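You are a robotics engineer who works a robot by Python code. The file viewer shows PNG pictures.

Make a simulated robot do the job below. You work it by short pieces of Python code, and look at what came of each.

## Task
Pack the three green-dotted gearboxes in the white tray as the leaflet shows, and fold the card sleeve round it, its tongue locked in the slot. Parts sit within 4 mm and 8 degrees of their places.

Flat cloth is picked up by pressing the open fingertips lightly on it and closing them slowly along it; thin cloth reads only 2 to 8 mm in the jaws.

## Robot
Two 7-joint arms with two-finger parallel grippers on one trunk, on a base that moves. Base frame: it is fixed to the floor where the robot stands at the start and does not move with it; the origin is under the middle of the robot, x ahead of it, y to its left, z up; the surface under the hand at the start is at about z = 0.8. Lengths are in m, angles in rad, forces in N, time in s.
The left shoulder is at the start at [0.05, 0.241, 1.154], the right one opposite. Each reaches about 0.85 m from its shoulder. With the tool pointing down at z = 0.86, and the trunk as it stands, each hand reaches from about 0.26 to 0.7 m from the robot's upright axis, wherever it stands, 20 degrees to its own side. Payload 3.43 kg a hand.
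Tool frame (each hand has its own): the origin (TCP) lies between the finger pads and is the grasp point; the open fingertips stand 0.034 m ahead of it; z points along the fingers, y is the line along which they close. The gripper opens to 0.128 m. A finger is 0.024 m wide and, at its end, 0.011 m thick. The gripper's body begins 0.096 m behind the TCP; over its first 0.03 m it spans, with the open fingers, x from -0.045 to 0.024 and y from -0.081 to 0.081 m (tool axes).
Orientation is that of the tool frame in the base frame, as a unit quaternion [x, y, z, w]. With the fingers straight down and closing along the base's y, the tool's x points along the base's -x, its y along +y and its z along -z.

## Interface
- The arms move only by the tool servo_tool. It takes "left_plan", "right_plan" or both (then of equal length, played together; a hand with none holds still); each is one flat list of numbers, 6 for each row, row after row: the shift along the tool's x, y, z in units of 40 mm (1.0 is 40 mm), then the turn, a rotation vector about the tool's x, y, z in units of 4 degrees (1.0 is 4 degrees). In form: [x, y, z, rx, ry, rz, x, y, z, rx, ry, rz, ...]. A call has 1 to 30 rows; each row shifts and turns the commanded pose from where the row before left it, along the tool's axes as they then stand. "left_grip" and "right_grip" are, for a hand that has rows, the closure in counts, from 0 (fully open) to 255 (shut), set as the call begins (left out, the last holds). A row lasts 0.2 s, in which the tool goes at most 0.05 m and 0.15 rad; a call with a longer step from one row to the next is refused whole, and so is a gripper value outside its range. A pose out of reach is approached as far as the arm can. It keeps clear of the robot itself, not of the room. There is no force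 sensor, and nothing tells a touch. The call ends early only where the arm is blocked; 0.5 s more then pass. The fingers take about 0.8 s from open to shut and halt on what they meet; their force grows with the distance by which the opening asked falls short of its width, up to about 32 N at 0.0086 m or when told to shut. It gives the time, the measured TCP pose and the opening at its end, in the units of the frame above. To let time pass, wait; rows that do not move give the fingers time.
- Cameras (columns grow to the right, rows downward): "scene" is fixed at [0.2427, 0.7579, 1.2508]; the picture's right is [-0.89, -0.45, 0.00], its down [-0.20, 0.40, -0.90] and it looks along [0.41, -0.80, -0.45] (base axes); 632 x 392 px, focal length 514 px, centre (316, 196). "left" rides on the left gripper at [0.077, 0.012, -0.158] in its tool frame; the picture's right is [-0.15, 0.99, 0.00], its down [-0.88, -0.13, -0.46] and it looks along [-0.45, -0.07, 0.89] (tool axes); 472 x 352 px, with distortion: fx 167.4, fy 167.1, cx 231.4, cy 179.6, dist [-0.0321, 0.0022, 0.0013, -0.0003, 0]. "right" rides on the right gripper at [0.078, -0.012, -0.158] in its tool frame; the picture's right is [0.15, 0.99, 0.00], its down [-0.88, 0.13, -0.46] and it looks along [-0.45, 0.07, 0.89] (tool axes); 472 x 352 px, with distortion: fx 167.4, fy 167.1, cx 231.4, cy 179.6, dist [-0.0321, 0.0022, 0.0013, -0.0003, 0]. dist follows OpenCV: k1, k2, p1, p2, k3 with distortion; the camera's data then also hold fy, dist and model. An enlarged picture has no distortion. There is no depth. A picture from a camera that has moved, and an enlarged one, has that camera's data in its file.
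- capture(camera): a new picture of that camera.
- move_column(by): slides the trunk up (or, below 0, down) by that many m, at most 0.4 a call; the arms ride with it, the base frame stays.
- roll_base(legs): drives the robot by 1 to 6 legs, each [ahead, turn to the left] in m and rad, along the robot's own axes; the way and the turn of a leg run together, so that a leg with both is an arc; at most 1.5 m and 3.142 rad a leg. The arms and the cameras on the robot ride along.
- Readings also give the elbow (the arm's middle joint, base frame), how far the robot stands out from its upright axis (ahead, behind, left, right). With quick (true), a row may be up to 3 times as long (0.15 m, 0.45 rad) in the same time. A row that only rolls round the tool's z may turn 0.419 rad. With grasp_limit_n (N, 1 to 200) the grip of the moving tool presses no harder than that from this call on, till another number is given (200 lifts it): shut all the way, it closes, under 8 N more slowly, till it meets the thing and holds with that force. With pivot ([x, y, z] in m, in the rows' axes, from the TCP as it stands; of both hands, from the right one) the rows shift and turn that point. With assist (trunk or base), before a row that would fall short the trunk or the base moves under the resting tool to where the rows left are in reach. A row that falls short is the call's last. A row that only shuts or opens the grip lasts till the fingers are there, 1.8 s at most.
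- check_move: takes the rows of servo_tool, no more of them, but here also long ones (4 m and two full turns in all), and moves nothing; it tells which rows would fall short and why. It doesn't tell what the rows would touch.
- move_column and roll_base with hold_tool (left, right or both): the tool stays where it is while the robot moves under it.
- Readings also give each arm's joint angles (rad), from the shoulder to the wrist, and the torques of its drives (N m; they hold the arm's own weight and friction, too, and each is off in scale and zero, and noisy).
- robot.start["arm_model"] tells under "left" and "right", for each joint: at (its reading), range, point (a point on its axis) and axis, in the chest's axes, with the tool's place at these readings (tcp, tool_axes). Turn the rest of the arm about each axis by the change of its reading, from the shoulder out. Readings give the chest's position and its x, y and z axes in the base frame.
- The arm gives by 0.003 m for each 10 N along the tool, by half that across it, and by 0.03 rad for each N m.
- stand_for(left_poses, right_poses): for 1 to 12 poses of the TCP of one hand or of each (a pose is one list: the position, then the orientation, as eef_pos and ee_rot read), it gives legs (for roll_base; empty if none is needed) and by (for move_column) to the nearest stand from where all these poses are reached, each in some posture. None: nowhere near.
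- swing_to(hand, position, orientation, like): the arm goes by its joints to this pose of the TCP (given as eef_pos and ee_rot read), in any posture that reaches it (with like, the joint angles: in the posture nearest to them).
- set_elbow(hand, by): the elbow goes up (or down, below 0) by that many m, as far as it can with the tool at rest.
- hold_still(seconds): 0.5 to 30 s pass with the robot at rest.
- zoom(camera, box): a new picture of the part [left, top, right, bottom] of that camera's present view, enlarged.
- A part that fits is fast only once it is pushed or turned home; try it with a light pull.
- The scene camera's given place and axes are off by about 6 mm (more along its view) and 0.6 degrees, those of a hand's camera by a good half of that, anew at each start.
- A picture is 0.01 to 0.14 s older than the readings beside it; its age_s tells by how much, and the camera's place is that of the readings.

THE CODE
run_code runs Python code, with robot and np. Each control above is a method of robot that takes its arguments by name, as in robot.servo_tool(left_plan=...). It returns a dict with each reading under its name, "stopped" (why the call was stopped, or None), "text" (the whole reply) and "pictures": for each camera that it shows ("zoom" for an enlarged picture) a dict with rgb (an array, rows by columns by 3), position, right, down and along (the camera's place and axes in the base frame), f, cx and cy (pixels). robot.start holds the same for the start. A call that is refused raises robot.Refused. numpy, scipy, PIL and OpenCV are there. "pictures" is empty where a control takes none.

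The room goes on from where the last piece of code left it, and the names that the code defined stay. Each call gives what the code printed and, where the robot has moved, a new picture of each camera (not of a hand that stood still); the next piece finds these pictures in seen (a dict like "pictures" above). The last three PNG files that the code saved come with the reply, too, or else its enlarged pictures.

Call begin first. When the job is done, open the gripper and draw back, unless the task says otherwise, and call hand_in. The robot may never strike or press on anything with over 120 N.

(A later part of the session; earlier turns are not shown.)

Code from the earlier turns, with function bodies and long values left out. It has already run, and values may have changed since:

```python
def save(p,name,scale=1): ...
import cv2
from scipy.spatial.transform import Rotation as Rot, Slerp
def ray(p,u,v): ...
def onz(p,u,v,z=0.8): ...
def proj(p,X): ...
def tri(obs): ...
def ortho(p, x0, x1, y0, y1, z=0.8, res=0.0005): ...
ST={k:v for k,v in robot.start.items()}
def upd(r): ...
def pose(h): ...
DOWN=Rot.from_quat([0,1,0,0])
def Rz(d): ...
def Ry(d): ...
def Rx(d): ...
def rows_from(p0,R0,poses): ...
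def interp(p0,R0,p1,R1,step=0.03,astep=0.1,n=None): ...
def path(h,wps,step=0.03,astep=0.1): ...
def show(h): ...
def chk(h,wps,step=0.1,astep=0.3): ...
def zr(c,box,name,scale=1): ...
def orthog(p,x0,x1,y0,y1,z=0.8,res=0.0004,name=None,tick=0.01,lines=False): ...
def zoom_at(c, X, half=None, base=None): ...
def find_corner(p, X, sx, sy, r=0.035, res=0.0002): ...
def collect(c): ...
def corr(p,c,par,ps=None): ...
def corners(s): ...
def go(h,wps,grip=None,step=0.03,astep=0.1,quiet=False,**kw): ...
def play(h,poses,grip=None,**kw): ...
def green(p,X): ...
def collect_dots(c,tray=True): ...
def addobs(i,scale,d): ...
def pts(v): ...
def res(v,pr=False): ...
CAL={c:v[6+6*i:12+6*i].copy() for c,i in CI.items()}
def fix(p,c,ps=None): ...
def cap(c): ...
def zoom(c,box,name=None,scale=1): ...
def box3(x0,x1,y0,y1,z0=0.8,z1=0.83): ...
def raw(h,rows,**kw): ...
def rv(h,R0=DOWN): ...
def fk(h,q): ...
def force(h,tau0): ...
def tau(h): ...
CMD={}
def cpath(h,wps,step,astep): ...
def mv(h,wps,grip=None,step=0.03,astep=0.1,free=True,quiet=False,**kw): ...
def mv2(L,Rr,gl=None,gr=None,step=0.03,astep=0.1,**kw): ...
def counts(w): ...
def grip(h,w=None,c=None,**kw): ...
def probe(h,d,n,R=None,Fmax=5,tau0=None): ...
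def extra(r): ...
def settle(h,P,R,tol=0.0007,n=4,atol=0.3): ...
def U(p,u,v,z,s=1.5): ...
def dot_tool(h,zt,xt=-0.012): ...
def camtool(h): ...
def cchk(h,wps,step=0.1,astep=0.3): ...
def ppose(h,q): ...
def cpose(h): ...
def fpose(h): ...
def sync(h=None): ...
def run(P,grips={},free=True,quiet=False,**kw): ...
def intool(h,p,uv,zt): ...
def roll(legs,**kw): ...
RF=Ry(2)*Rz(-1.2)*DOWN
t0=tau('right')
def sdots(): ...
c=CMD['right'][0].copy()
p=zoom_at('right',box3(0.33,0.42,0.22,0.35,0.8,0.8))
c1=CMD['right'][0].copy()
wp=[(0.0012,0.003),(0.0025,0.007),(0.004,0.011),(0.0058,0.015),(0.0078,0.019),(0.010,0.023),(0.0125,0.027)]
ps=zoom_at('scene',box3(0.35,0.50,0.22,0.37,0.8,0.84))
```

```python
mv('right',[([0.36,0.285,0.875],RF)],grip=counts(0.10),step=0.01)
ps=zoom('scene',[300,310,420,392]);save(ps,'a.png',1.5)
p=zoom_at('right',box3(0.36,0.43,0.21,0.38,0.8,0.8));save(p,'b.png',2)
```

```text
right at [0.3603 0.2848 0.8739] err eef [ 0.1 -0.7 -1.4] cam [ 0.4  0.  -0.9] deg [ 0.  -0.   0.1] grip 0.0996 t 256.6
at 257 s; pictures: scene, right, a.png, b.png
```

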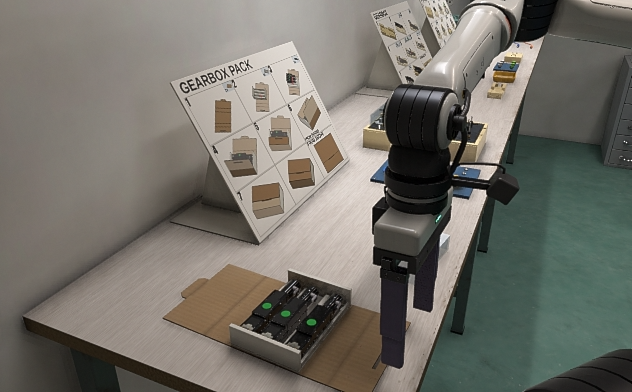

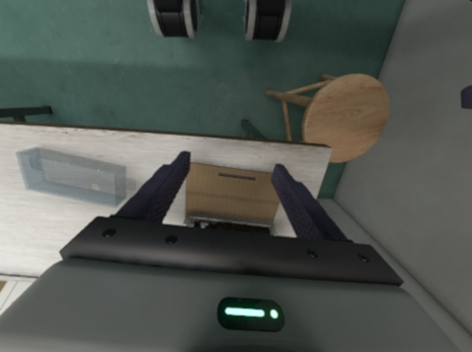

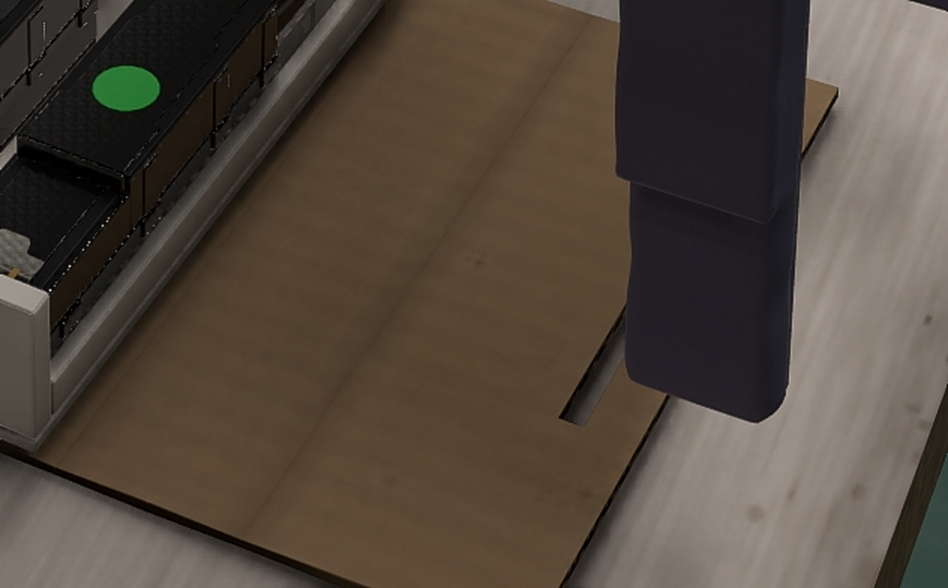

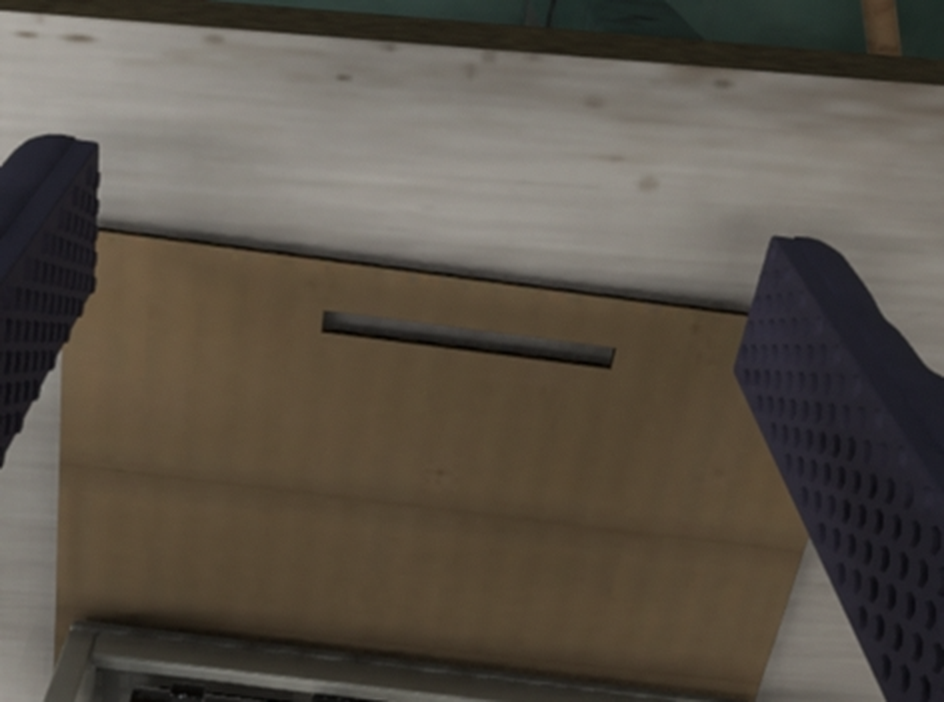

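```python
CAL['scene'][:3]+=[-0.0021,0.0004,0];ps['position']=ps['position']+[-0.0021,0.0004,0]
def T(*o): return tri([(p,(u+.5)/s-.5,(v+.5)/s-.5) for p,u,v,s in o])
print(T((ps,582,426,1.5),(p,615,348,2)))
print(T((ps,558,418,1.5),(p,611,368,2)))
print(T((ps,480,262,1.5),(p,437,476,2)))
print(U(ps,838,86,0.8027),U(ps,838,86,0.806),U(ps,245,535,0.8027))
```

```text
(array([0.3845, 0.3234, 0.8045]), [0.0005798621934285133, 0.0005798621934284674])
(array([0.3888, 0.3235, 0.8044]), [0.0005609042454879589, 0.0005609042454880233])
(array([0.4155, 0.2939, 0.8039]), [0.0012009112580082322, 0.0012009112580081624])
[0.3726 0.2189 0.8027] [0.3716 0.2228 0.806 ] [0.4246 0.369  0.8027]
at 257 s; pictures: none, as the robot has not moved
```

```python
def fp(x,y,z,phi,yaw=-1.5,tp=(-0.011,0,0.031)):
    R=Rz(yaw)*Ry(-phi)*DOWN;return (np.array([x,y,z])-R.apply(tp),R)
xe=0.3732;yy=0.28
W=[fp(xe+a,yy,0.8035+h,ph) for a,h,ph in[(0.0015,0.0,0),(0.0025,0.0015,1.5),(0.003,0.003,4),(0.0042,0.006,10),(0.006,0.010,17),(0.0085,0.014,24),(0.0115,0.018,30)]]
cchk('right',[fp(xe-0.004,yy,0.8035,0)]+W+[fp(xe+0.05,yy,0.83,30)])
mv('right',[fp(xe-0.004,yy,0.815,0)],grip=counts(0.05),step=0.01)
mv('right',[fp(xe-0.004,yy,0.8032,0)],step=0.003,free=False);t0=tau('right')
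mv('right',[fp(xe+0.0005,yy,0.8032,0)],step=0.0015,free=False);print(force('right',t0),sdots())
mv('right',W[:4],step=0.003,astep=0.05,free=False);print(force('right',t0),sdots())
ps=zoom_at('scene',box3(0.35,0.46,0.24,0.37,0.8,0.82));save(ps,'a.png',1.5)
```

```text
every row is in reach
right at [0.3587 0.2807 0.8456] err eef [0.2 0.5 0.2] cam [ 0.6  0.4 -0.8] deg [-0.2  0.  -0.1] grip 0.0595 t 258.2
right at [0.3586 0.2792 0.8345] err eef [-0.1 -0.1  1. ] cam [ 0.6 -1.6 -0.1] deg [-0.2 -0.  -0.1] grip 0.0507 t 260.2
right at [0.3638 0.2799 0.8359] err eef [ 0.7 -1.2  2.4] cam [ 1.3 -0.   1.3] deg [-0.2 -0.  -0.1] grip 0.0507 t 261.3
[-0.4742  0.1308  0.2339] [array([0.5456, 0.3085]), array([0.5155, 0.3111]), array([0.4778, 0.311 ])]
right at [0.36   0.2795 0.8382] err eef [ 0.2 -1.9  0.2] cam [-1.9 -0.4  0.1] deg [ 0.1 -0.2 -0.1] grip 0.0507 t 263.0
[-0.4984  0.2944 -0.3764] [array([0.5481, 0.3083]), array([0.5179, 0.3111]), array([0.4802, 0.3112])]
at 263 s; pictures: scene, right, a.png
```

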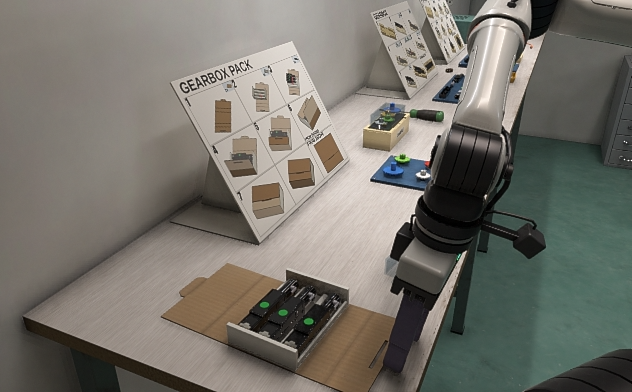

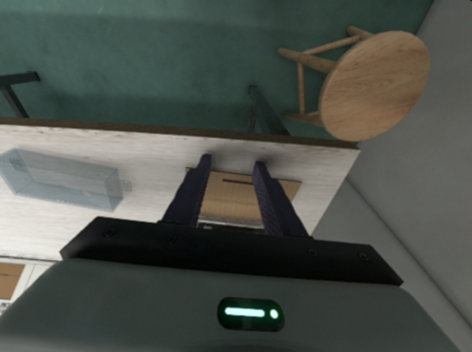

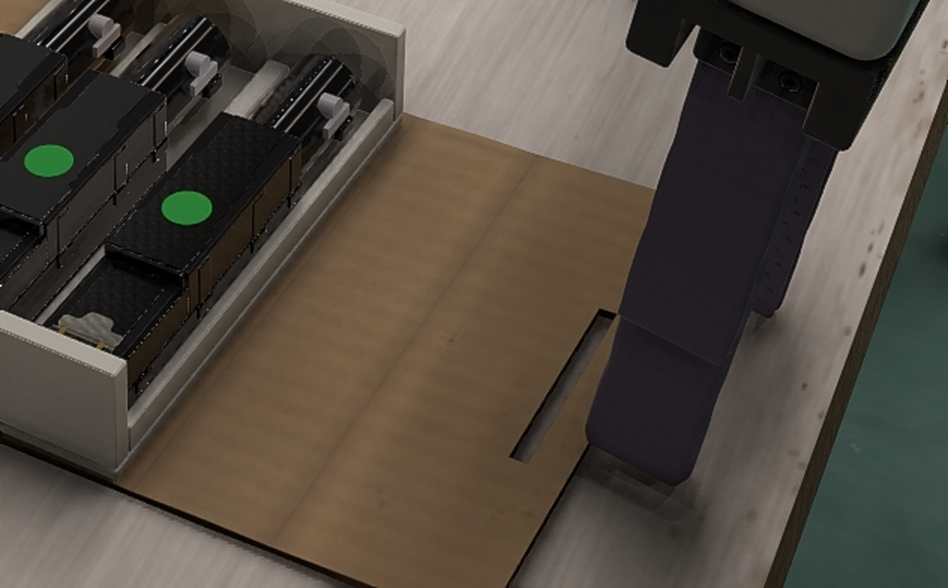

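```python
W=[fp(xe+a,yy,0.8035+h,ph) for a,h,ph in[(0.0055,0.007,14),(0.0075,0.0085,20),(0.010,0.0105,27),(0.013,0.0125,33)]]
mv('right',W,step=0.003,astep=0.04,free=False);print(force('right',t0),sdots())
ps=zoom_at('scene',box3(0.35,0.46,0.24,0.37,0.8,0.82));save(ps,'a.png',1.5)
```

```text
right at [0.3587 0.2809 0.8368] err eef [-0.6 -0.7  1.2] cam [-1.8  0.7  0.7] deg [ 0.  -0.1 -0.2] grip 0.0507 t 265.7
[-3.4136  0.4128  2.3922] [array([0.5481, 0.3083]), array([0.5179, 0.311 ]), array([0.4802, 0.3112])]
at 266 s; pictures: scene, right, a.png
```

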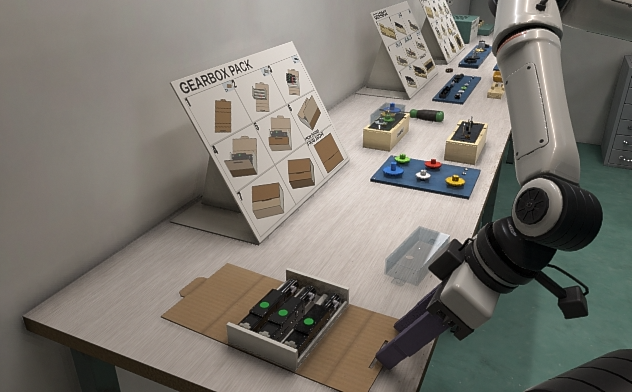

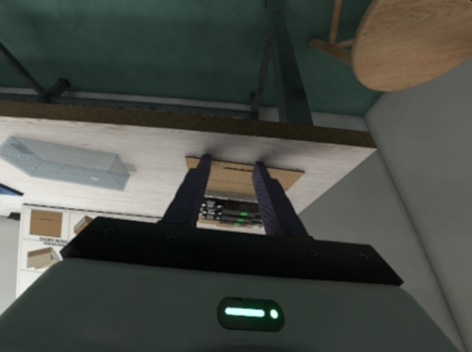

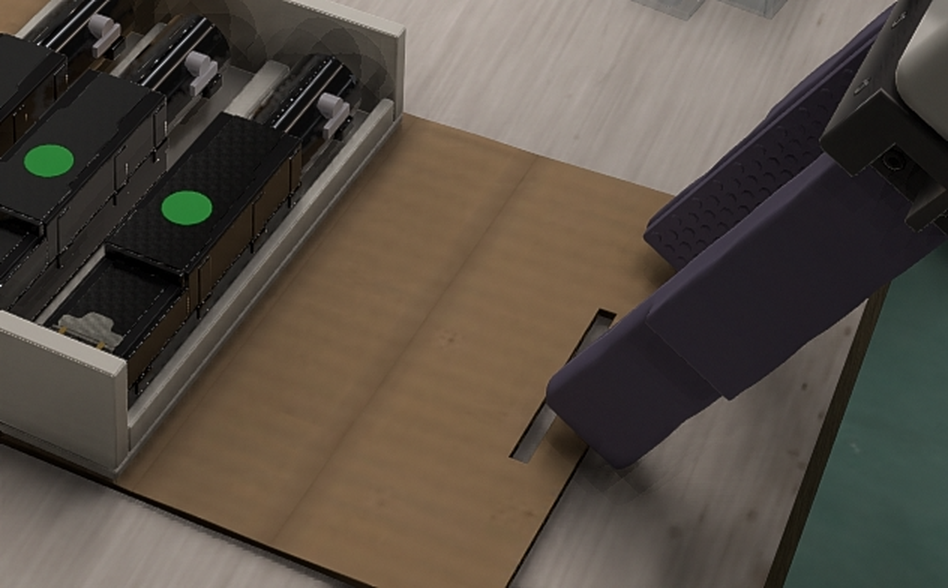

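```python
mv('right',[fp(xe-0.004,yy,0.82,30),fp(xe-0.008,0.262,0.83,0)],step=0.01,astep=0.08)
def frame(z,yhint):
    z=np.array(z,float);z/=np.linalg.norm(z);y=np.array(yhint,float);y=y-z*(y@z);y/=np.linalg.norm(y);return Rot.from_matrix(np.array([np.cross(y,z),y,z]).T)
RH=frame([0.12,-0.50,-0.86],[0,1,0])
Ct=np.array([0.548,0.305,0.8315])
def tip(C,R,t=(0,0,0.034)): return (np.array(C,float)-R.apply(t),R)
W=[([0.33,0.55,0.97],Rz(20)*DOWN),tip(Ct+[0,0.03,0.06],RH),tip(Ct+[0,0,0.012],RH)]
cchk('left',W)
mv('left',W,grip=255)
```

```text
right at [0.3547 0.2621 0.8624] err eef [ 0.9 -0.4  1.5] cam [ 0.3 -0.1  1.3] deg [ 0.1 -0.2  0.1] grip 0.0507 t 268.0
every row is in reach
left at [0.5446 0.3229 0.8709] err eef [ 0.5  2.2 -1.2] cam [ 0.7  0.3 -2.1] deg [ 0.4  0.  -0.1] grip 0.0005 t 272.1
at 272 s; pictures: scene, right, left
```

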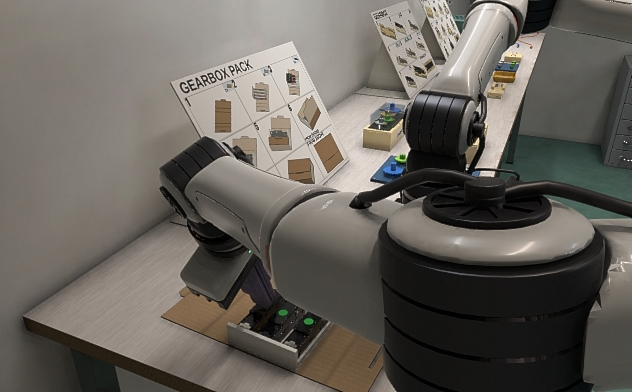

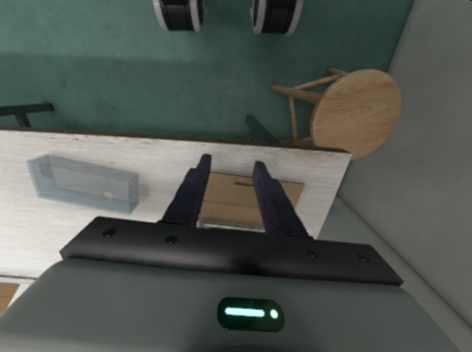

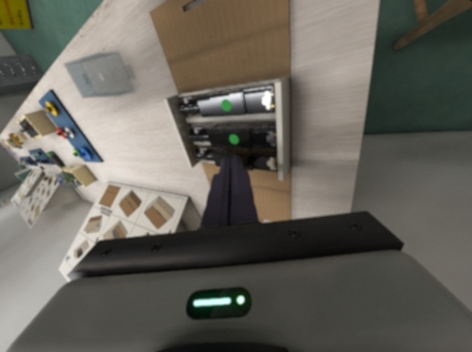

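```python
r=upd(robot.set_elbow(hand='left',by=0.14));print(extra(r),ST['left_elbow'],ST['left_joint angles']);sync('left')
mv('left',[tip(Ct+[0,0,0.009],RH)],step=0.002)
tl=tau('left')
probe('left',[0,0,-0.001],12,Fmax=6.5,tau0=tl)
ps=zoom_at('scene',box3(0.37,0.60,0.22,0.37,0.8,0.84));save(ps,'a.png',1.5)
```

```text
['left hand out of reach, approached as far as the arm can: row 1'] [0.2617, 0.5574, 1.1881] [1.731, 0.288, -2.231, 1.025, -0.543, 0.85, -2.998]
left at [0.5425 0.3214 0.8696] err eef [-1.7 -0.1 -0.2] cam [-1.2 -0.8  0. ] deg [-0.  -0.2 -0.1] grip 0.0005 t 274.0
cmd [0.5434 0.3218 0.8687] err [-0.1  0.2  1.2] F [-0.3  0.1  0.4]
cmd [0.5434 0.3218 0.8677] err [0.  0.1 1.7] F [-0.1  0.4  0.6]
cmd [0.5434 0.3218 0.8667] err [-1.7 -1.5  0.9] F [-0.6  0.7  0.6]
cmd [0.5434 0.3218 0.8657] err [-0.9  0.4  1.1] F [-0.4  0.7  1.3]
cmd [0.5434 0.3218 0.8647] err [ 1.1 -0.3  2.4] F [-0.3  0.4  2.1]
cmd [0.5434 0.3218 0.8637] err [ 1.2 -0.3  3.3] F [-0.2  0.1  2.7]
cmd [0.5434 0.3218 0.8627] err [ 1.2 -0.3  4.3] F [-0.2  1.   3.3]
cmd [0.5434 0.3218 0.8617] err [ 1.6 -0.6  5.3] F [-0.3  0.8  5.5]
cmd [0.5434 0.3218 0.8607] err [ 1.6 -0.5  6.2] F [-1.2  1.6  6.4]
cmd [0.5434 0.3218 0.8597] err [ 1.6 -0.5  7.2] F [-2.   1.5  7.8]
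at 278 s; pictures: scene, left, a.png
```

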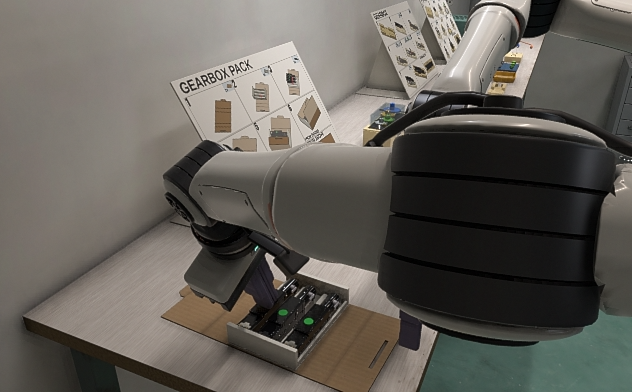

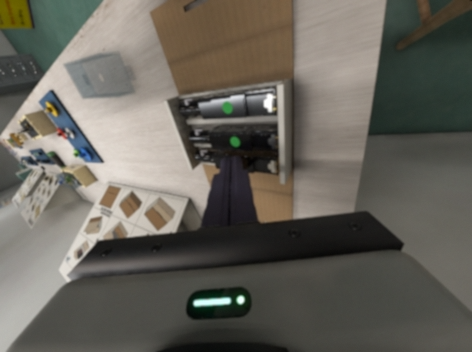

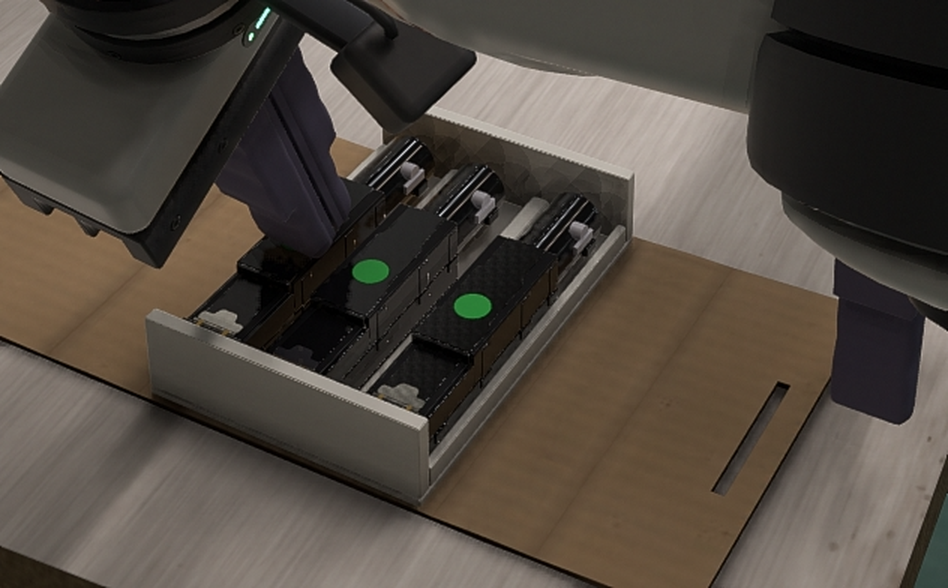

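```python
xe=0.3772;yy=0.272
mv('right',[fp(xe-0.004,yy,0.815,0)],step=0.01)
mv('right',[fp(xe-0.004,yy,0.8030,0)],step=0.003,free=False);t0=tau('right')
mv('right',[fp(xe+0.002,yy,0.8030,0)],step=0.0015,free=False);print(force('right',t0))
mv('right',[fp(xe+0.004,yy,0.8032,0)],step=0.001,free=False);print(force('right',t0))
ps=zoom_at('scene',box3(0.36,0.46,0.24,0.37,0.8,0.82));save(ps,'a.png',1.5)
W=[fp(xe+a,yy,0.8032+h,ph) for a,h,ph in[(0.0043,0.002,0),(0.0046,0.004,1),(0.005,0.007,3),(0.006,0.011,6)]]
mv('right',W,step=0.002,astep=0.05,free=False);print(force('right',t0))
ps=zoom_at('scene',box3(0.36,0.46,0.24,0.37,0.8,0.82));save(ps,'b.png',1.5)
```

```text
right at [0.3612 0.2711 0.8471] err eef [-0.9 -1.8  1.3] cam [-1.  -0.9  1.1] deg [ 0.1 -0.1  0. ] grip 0.0507 t 279.5
right at [0.3615 0.2723 0.8341] err eef [-0.6 -0.1  0.8] cam [-0.7  0.1 -0.2] deg [-0.1  0.2  0. ] grip 0.0507 t 280.9
right at [0.3668 0.2719 0.8335] err eef [-1.6 -0.4  0.6] cam [-1.3 -0.4 -1. ] deg [-0.   0.4  0.1] grip 0.0505 t 282.0
[-2.721  -0.1164 -1.3685]
right at [0.3683 0.2725 0.8346] err eef [-1.1 -0.2  0.8] cam [-2.3  0.4  0.2] deg [-0.1  0.6  0.2] grip 0.0505 t 282.9
[-3.5496 -0.2991 -0.5431]
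right at [0.3689 0.2723 0.8431] err eef [ 1.  -0.6 -0.7] cam [-0.7  0.1 -0.8] deg [-0.2  0.  -0.3] grip 0.0506 t 284.6
[-0.4106  0.1343  0.4846]
at 285 s; pictures: scene, right, a.png, b.png
```

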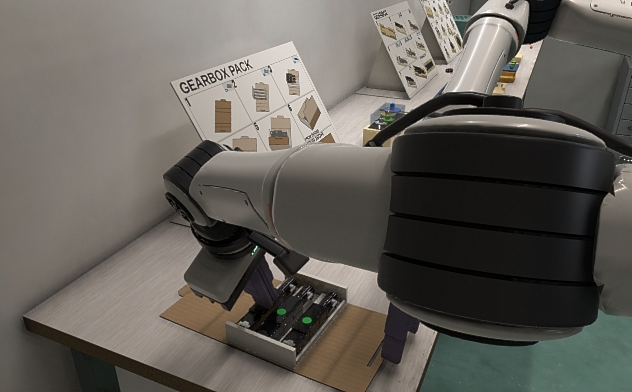

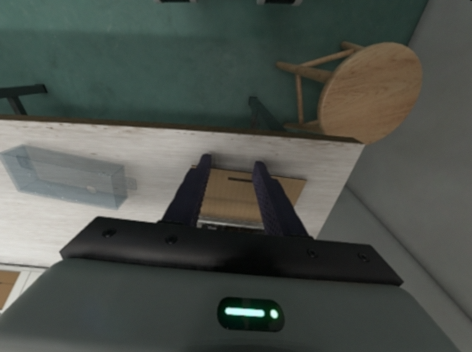

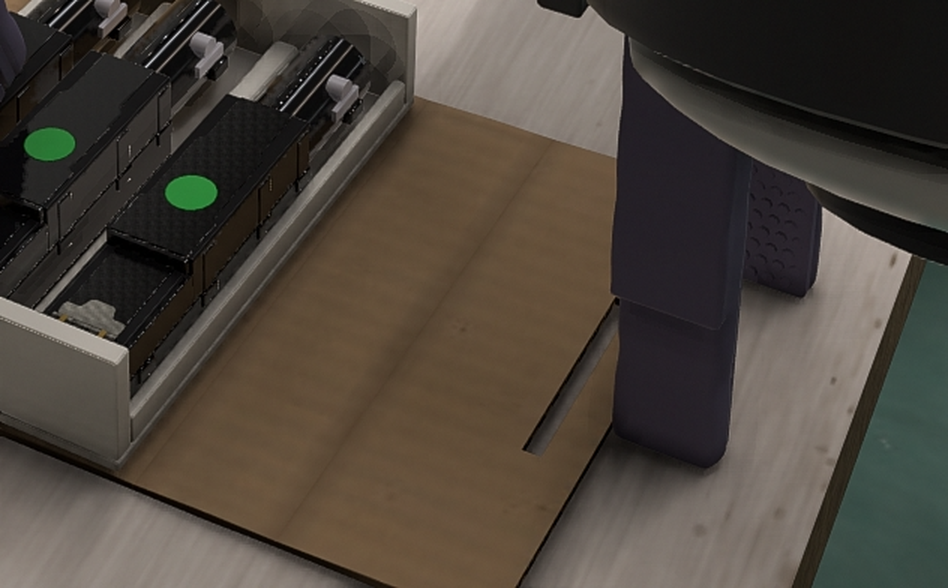

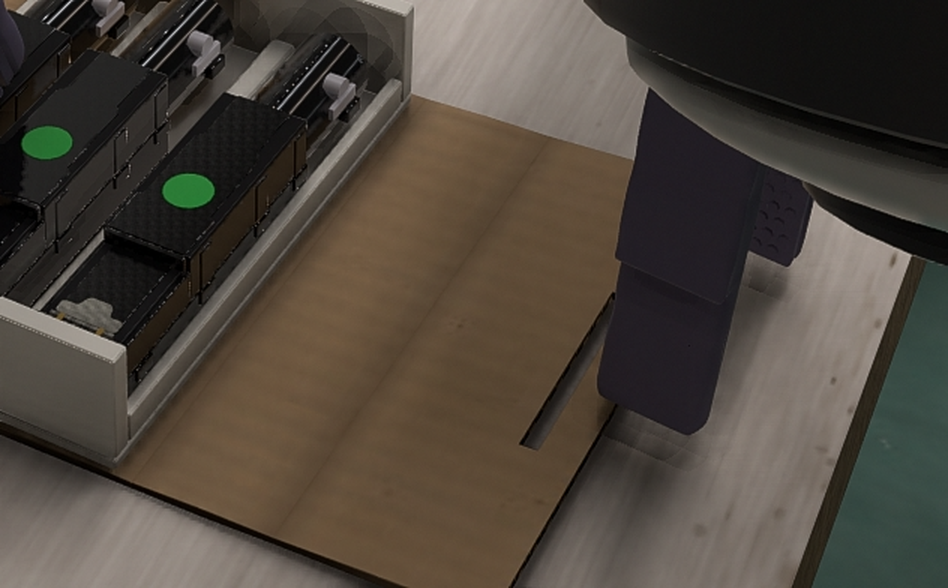

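```python
probe('left',[0,0,-0.0015],5,Fmax=13,tau0=tl)
xe=0.3785
mv('right',[fp(xe-0.005,yy,0.815,0)],step=0.005)
mv('right',[fp(xe-0.005,yy,0.806,0)],step=0.003,free=False);t0=tau('right')
mv('right',[fp(xe-0.005,yy,0.8025,0)],step=0.002,free=False);print(force('right',t0))
mv('right',[fp(xe+0.006,yy,0.8025,0)],step=0.0015,free=False);print(force('right',t0))
ims=[]
def sz(box=[345,320,425,385]):
    return zoom('scene',box)
ims.append(sz()['rgb'])
for k in range(1,9):
    mv('right',[fp(xe+0.006+0.0001*k,yy,0.8025+0.0012*k,0)],free=False,quiet=True);print(k,np.round(force('right',t0),1),np.round((pose('right')[0]-CMD['right'][0])*1000,1));ims.append(sz()['rgb'])
def grid(ims,nc,name,s=1.0):
    ims=list(ims)
    while len(ims)%nc:ims.append(np.zeros_like(ims[0]))
    save(np.vstack([np.hstack(ims[i:i+nc]) for i in range(0,len(ims),nc)]),name,s)
grid(ims,3,'a.png',0.9)
```

```text
cmd [0.5434 0.3218 0.8582] err [ 2.2 -1.6  7.8] F [0.  2.7 9.7]
cmd [0.5434 0.3218 0.8567] err [ 2.3 -1.5  9.1] F [-0.4  3.3 12.4]
cmd [0.5434 0.3218 0.8552] err [ 2.3 -1.4 10.6] F [ 1.   3.3 12.2]
cmd [0.5434 0.3218 0.8537] err [ 2.7 -1.4 12. ] F [ 0.4  2.9 13.5]
right at [0.3637 0.2708 0.8457] err eef [ 1.9 -2.2  0.4] cam [ 0.8 -1.2 -0.6] deg [0.  0.  0.1] grip 0.0506 t 287.8
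right at [0.3619 0.2722 0.8367] err eef [ 0.6 -0.3 -0.5] cam [-1.3  0.1 -0.2] deg [0.1 0.  0.1] grip 0.0506 t 289.4
right at [0.3626 0.2714 0.8339] err eef [-0.  -0.8  1.5] cam [ 0.2 -1.  -0.1] deg [ 0.  -0.   0.1] grip 0.0508 t 290.0
[ 0.1619 -0.7538  3.0479]
right at [0.3694 0.2735 0.8342] err eef [-3.9  0.9  0.6] cam [-4.2  1.4  0.7] deg [-0.1  0.6  0.2] grip 0.0505 t 291.8
[-7.8194 -0.8229  1.8667]
1 [-8.1 -1.7  0.3] [-3.6  1.2 -1. ]
2 [-7.1 -2.  -0.2] [-3.2  0.1  1.4]
3 [-7.4 -2.3  0.5] [-3.3  0.1  0.3]
4 [-5.7 -1.3  0.3] [-2.6  0.1 -1.2]
5 [-5.5 -0.9 -0.2] [-3.2 -0.5 -2.6]
6 [-6.2 -2.7 -0.3] [-3.7 -1.8 -0.1]
7 [-7.  -1.6 -0.2] [-2.8  0.1 -0.2]
8 [-5.  -1.8 -0.2] [-3.7 -0.1 -0.8]
at 295 s; pictures: scene, right, a.png
```

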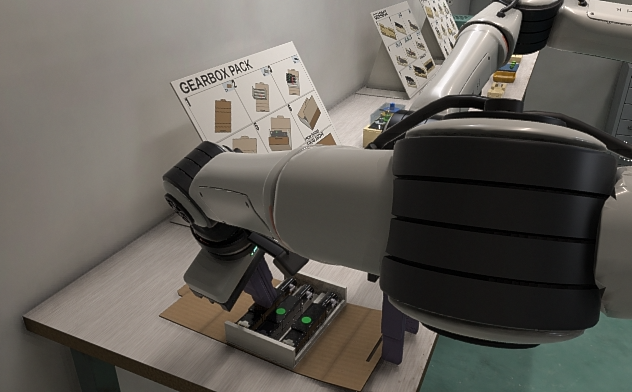

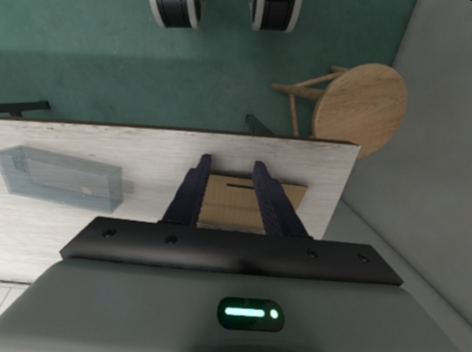

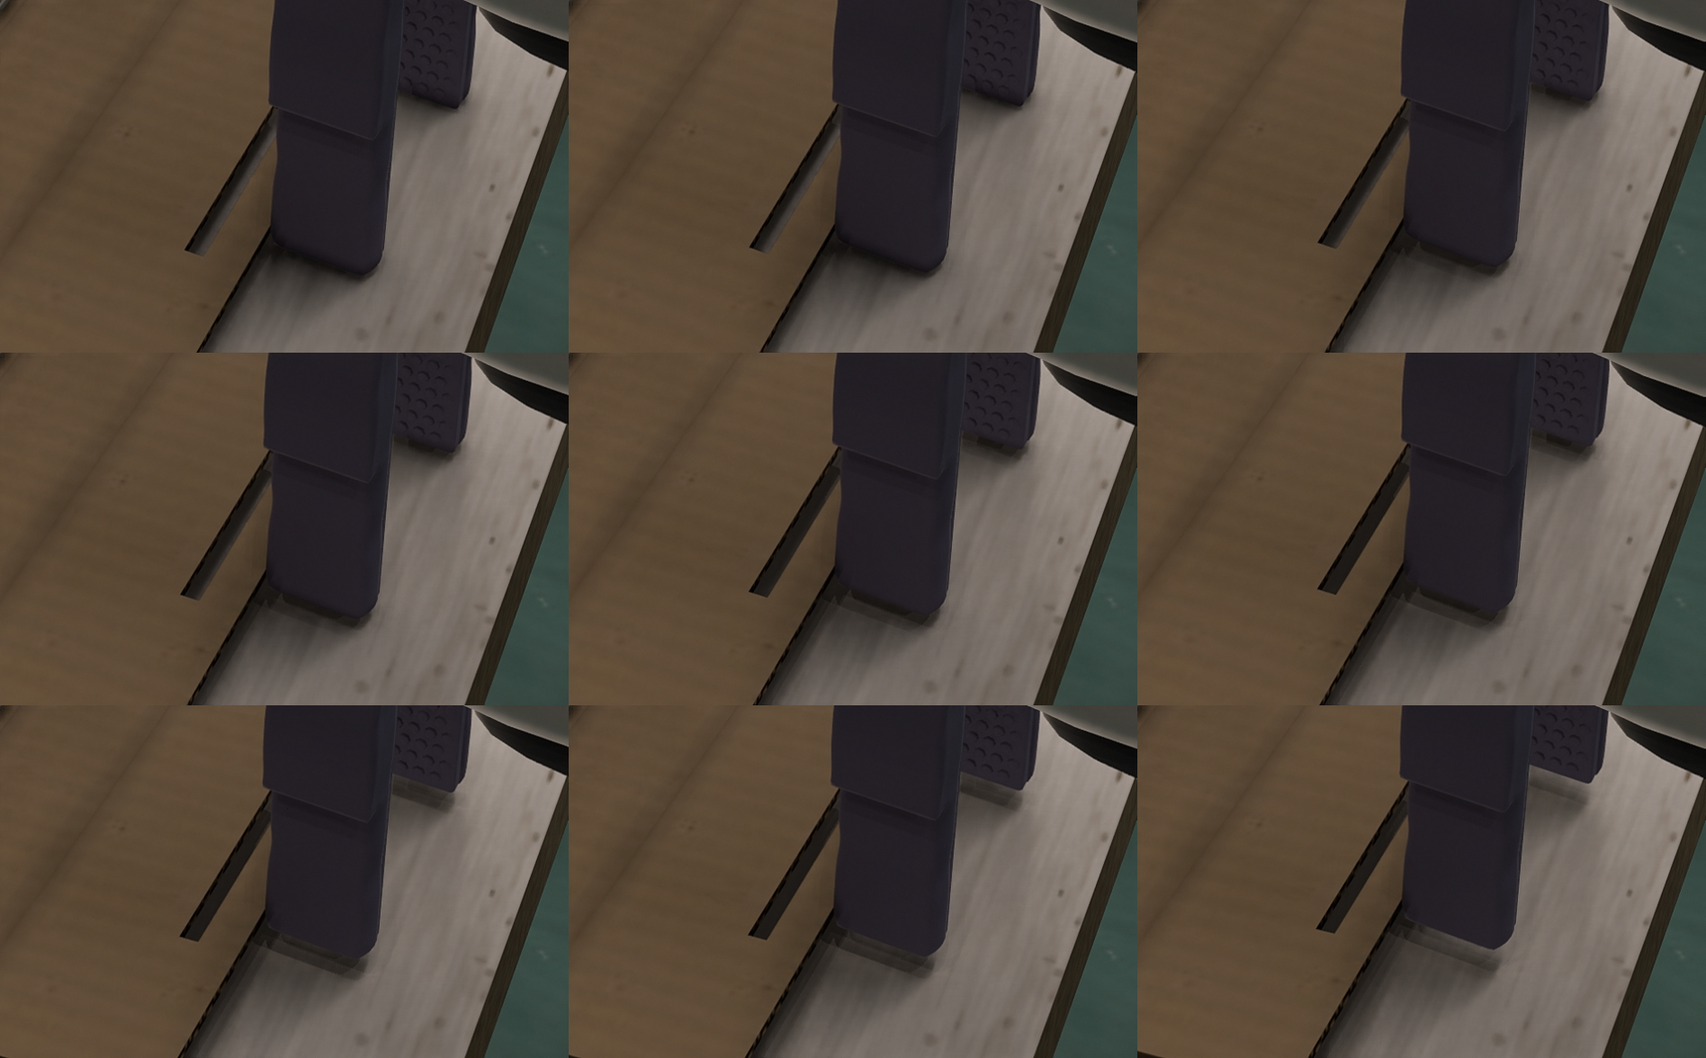

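```python
cx=xe+0.0068;cz=0.8025+0.0096
ims=[]
for k in range(9):
    h=cz-0.8035
    cx+=0.002*h/0.06+0.0003;cz+=0.002
    mv('right',[fp(cx,yy,cz,0)],free=False,quiet=True);F=force('right',t0)
    if -F[0]<3.0:
        cx+=0.0015;mv('right',[fp(cx,yy,cz,0)],free=False,quiet=True)
    print(k,round(cx,4),round(cz,4),np.round(F,1),np.round(force('right',t0),1));ims.append(sz([315,305,425,392])['rgb'])
grid(ims,3,'a.png',0.9)
```

```text
0 0.3859 0.8141 [-6.8 -1.2 -0.7] [-6.8 -1.2 -0.7]
1 0.3865 0.8161 [-7.4 -1.7  1.5] [-7.4 -1.7  1.5]
2 0.3873 0.8181 [-7.1 -0.4  0.3] [-7.1 -0.4  0.3]
3 0.388 0.8201 [-7.3 -0.2 -0. ] [-7.3 -0.2 -0. ]
4 0.3889 0.8221 [-7.4 -0.5 -0.1] [-7.4 -0.5 -0.1]
5 0.3898 0.8241 [-7.7 -1.2  0.9] [-7.7 -1.2  0.9]
6 0.3908 0.8261 [-7.1 -1.7  1.2] [-7.1 -1.7  1.2]
7 0.3919 0.8281 [-7.  -1.7  0.4] [-7.  -1.7  0.4]
8 0.393 0.8301 [-6.9 -0.4  0.5] [-6.9 -0.4  0.5]
at 300 s; pictures: scene, right, a.png
```

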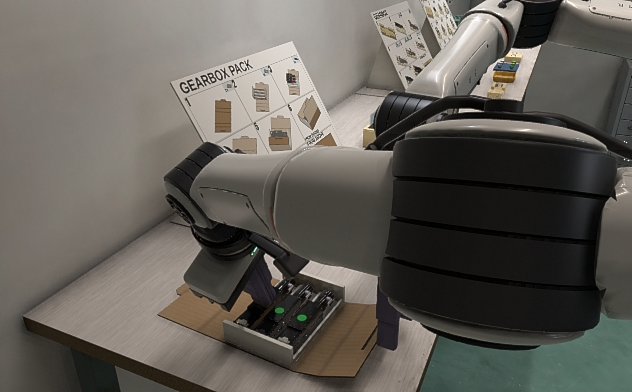

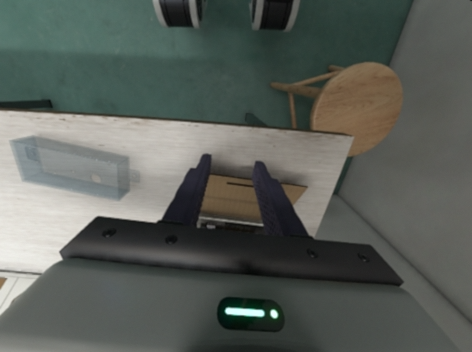

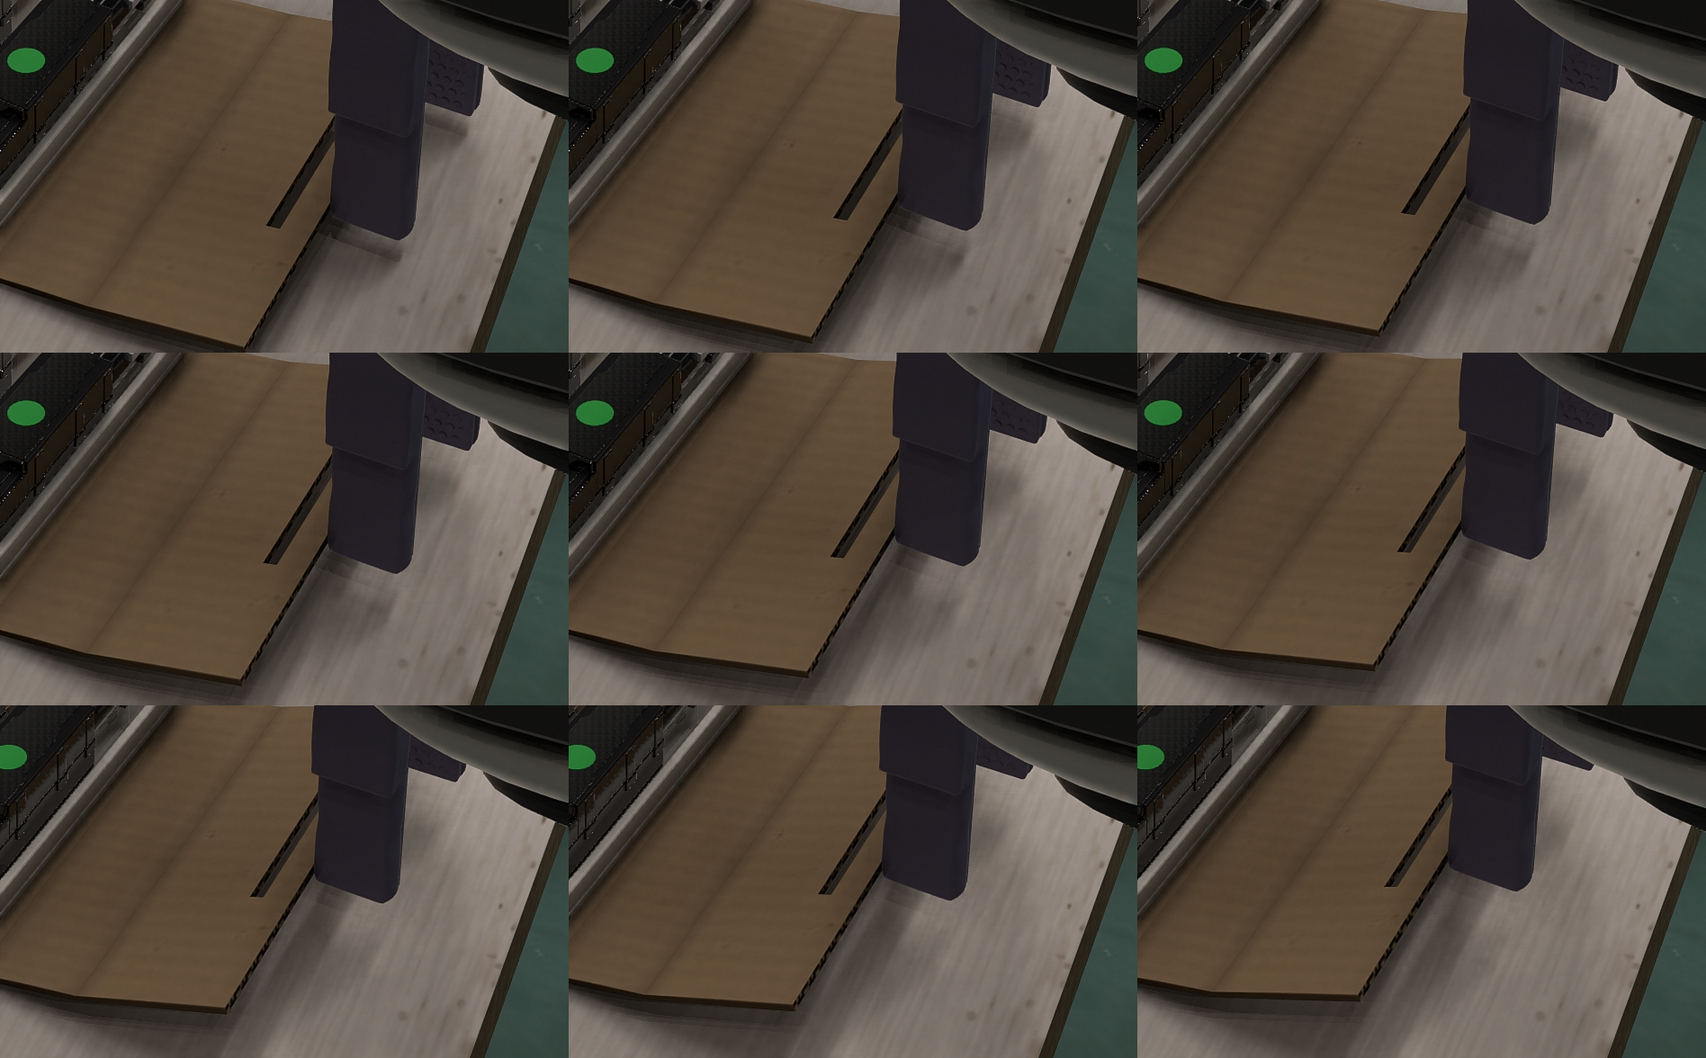

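```python
ps=zoom('scene',[215,270,385,385],'a.png',2)
p=zoom_at('left',box3(0.42,0.58,0.22,0.37));orthog(p,0.42,0.60,0.20,0.39,z=0.8315,res=0.00025,name='b.png',tick=0.005)
print(force('left',tl),sdots())
```

```text
[ 6.2417  0.2096 10.5308] [array([0.5243, 0.3094]), array([0.4913, 0.3089])]
at 300 s; pictures: a.png, b.png
```

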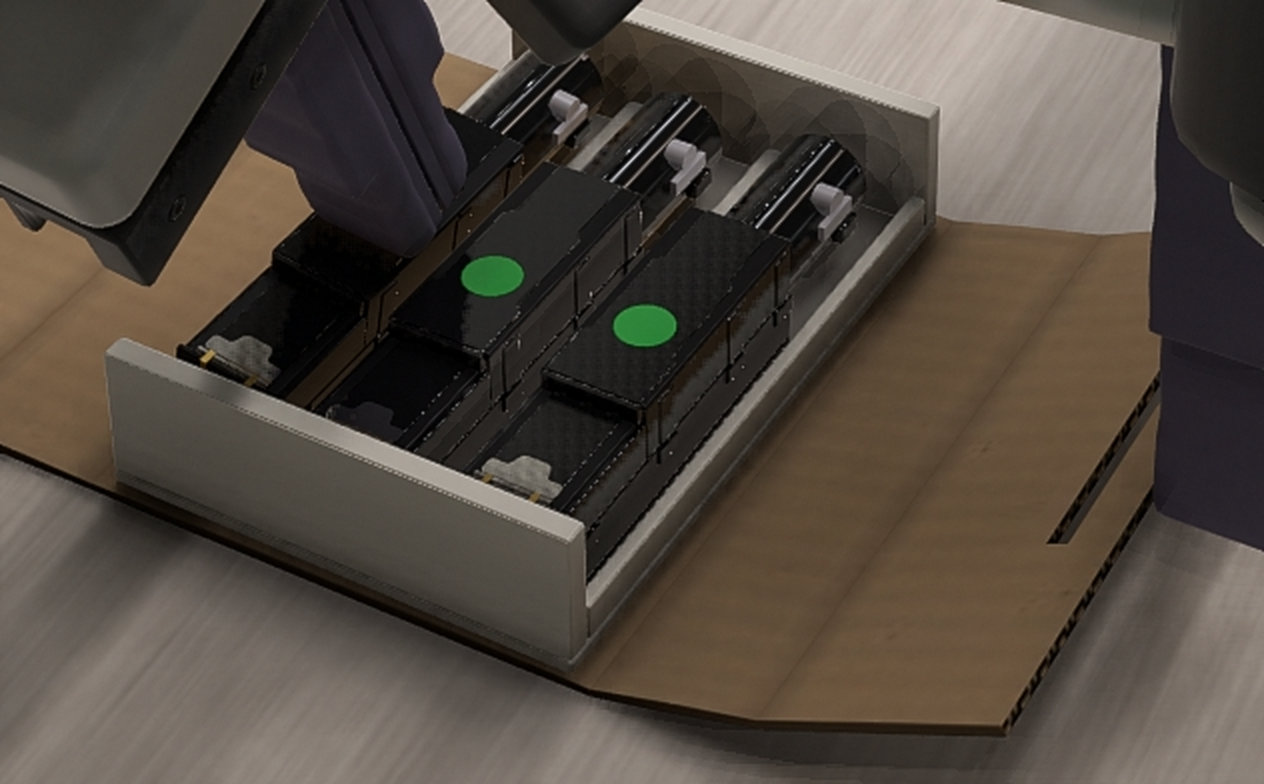

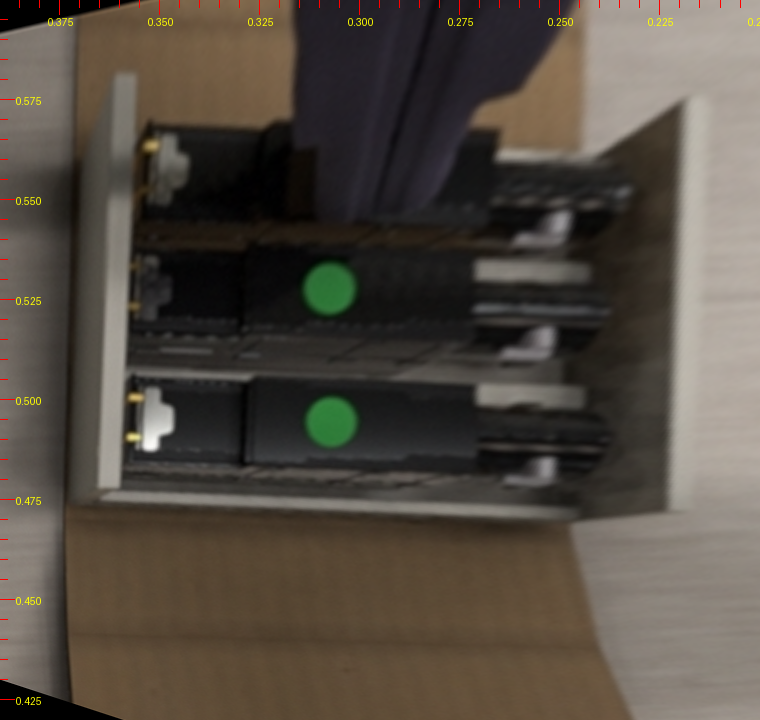

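```python
def ony(p,u,v,y,s=1):
    o,d=ray(p,(u+.5)/s-.5,(v+.5)/s-.5);return o+d*(y-o[1])/d[1]
c3=U(ps,0,444,0.8027,2);print(c3,U(ps,120,488,0.8027,2),U(ps,593,690,0.8027,2))
pr=[ony(ps,u,v,0.3695+dy,2) for (u,v),dy in zip([(593,690),(757,716),(1005,724)],[0,0.001,0.002])]
for a in pr:print(a)
for a,b in zip(pr[:-1],pr[1:]):d=b-a;print(np.hypot(d[0],d[2]),np.degrees(np.arctan2(d[2],-d[0])))
print(fpose('right'))
```

```text
[0.6018 0.365  0.8027] [0.5741 0.3645 0.8027] [0.4698 0.3686 0.8027]
[0.4692 0.3695 0.8038]
[0.4366 0.3705 0.8136]
[0.3912 0.3715 0.8336]
0.03408341776083251 16.721358136887623
0.049644761554437505 23.848982906624066
(array([0.3795, 0.272 , 0.8616]), Rotation.from_matrix(array([[-0.9997,  0.0214, -0.0106],
                            [ 0.0214,  0.9998, -0.0032],
                            [ 0.0106, -0.0035, -0.9999]])))
at 300 s; pictures: none, as the robot has not moved
```

```python
C2=np.array([0.467,0.8013])
d=np.array([cx,cz])-C2;r0=np.hypot(*d);th0=np.degrees(np.arctan2(d[1],-d[0]));print(r0,th0)
def arc(th,r,phi): return fp(C2[0]-r*np.cos(np.radians(th)),yy,C2[1]+r*np.sin(np.radians(th)),phi)
ims=[]
for th,r,ph in[(26,0.0797,1),(32,0.0798,3),(39,0.080,6),(47,0.0802,9),(55,0.0802,12)]:
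    mv('right',[arc(th,r,ph)],step=0.002,astep=0.03,free=False,quiet=True);print(th,np.round(force('right',t0),1),np.round(force('left',tl),1),sdots());ims.append(sz([215,270,405,392])['rgb'])
grid(ims,3,'a.png',0.9)
```

```text
0.07942543924965104 21.260216909341107
26 [-6.6 -3.1  3.4] [ 5.2  0.1 10.7] [array([0.5243, 0.3094]), array([0.4913, 0.3088])]
32 [-6.3 -1.5  1.1] [ 5.6  0.1 11.6] [array([0.5243, 0.3094]), array([0.4913, 0.3089])]
39 [-3.8 -0.1 -0.1] [ 5.5  0.  11.4] [array([0.5242, 0.3093]), array([0.4913, 0.3088])]
47 [-3.6 -0.9  0.1] [ 5.5  0.2 11.7] [array([0.5243, 0.3093]), array([0.4913, 0.3088])]
55 [-3.9  0.7  1.4] [ 5.5 -0.2 11.3] [array([0.5242, 0.3093]), array([0.4913, 0.3088])]
at 307 s; pictures: scene, right, a.png
```

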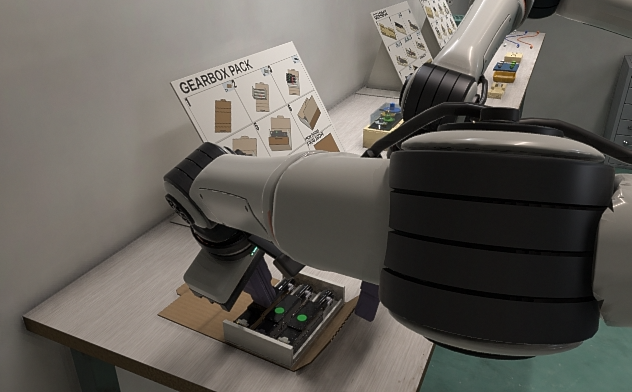

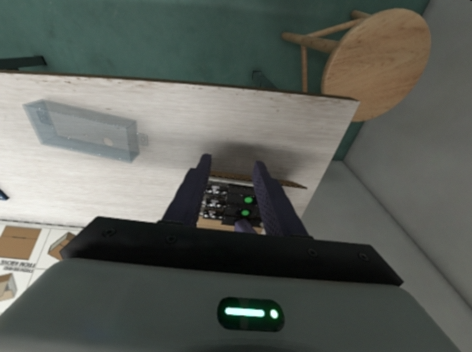

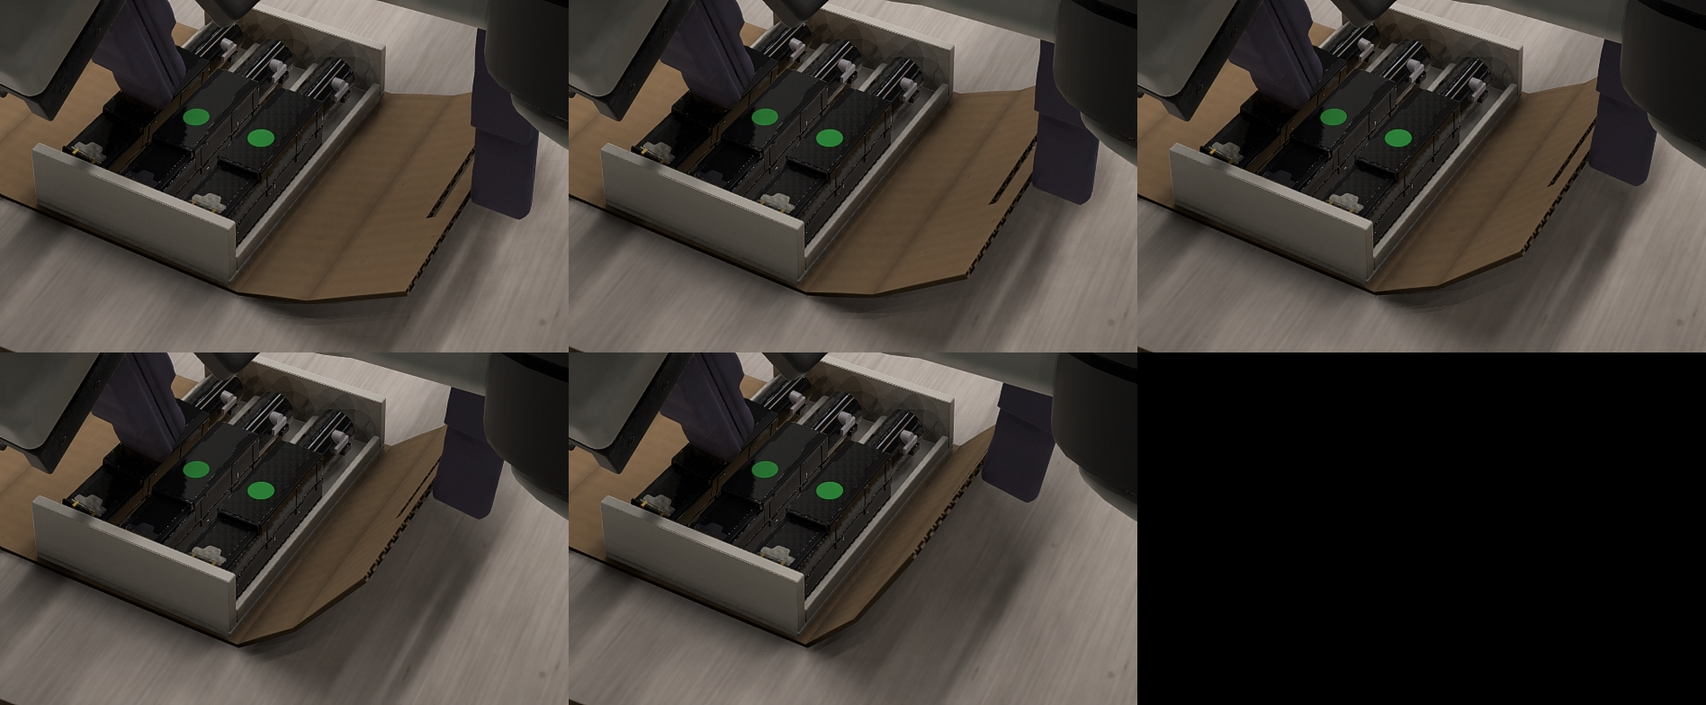

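```python
ims=[];PS=[]
PS.append(sz([270,290,400,385]))
for th,r,ph in[(47,0.0825,12),(40,0.085,12),(32,0.089,12)]:
    mv('right',[arc(th,r,ph)],step=0.003,astep=0.03,free=False,quiet=True);print(th,np.round(force('right',t0),1));PS.append(sz([270,290,400,385]))
grid([p['rgb'] for p in PS],2,'a.png',1.0)
```

```text
47 [-2.3  0.2  0.2]
40 [-1.4 -0.5  1.5]
32 [-1.3 -0.5  1.6]
at 310 s; pictures: scene, right, a.png
```

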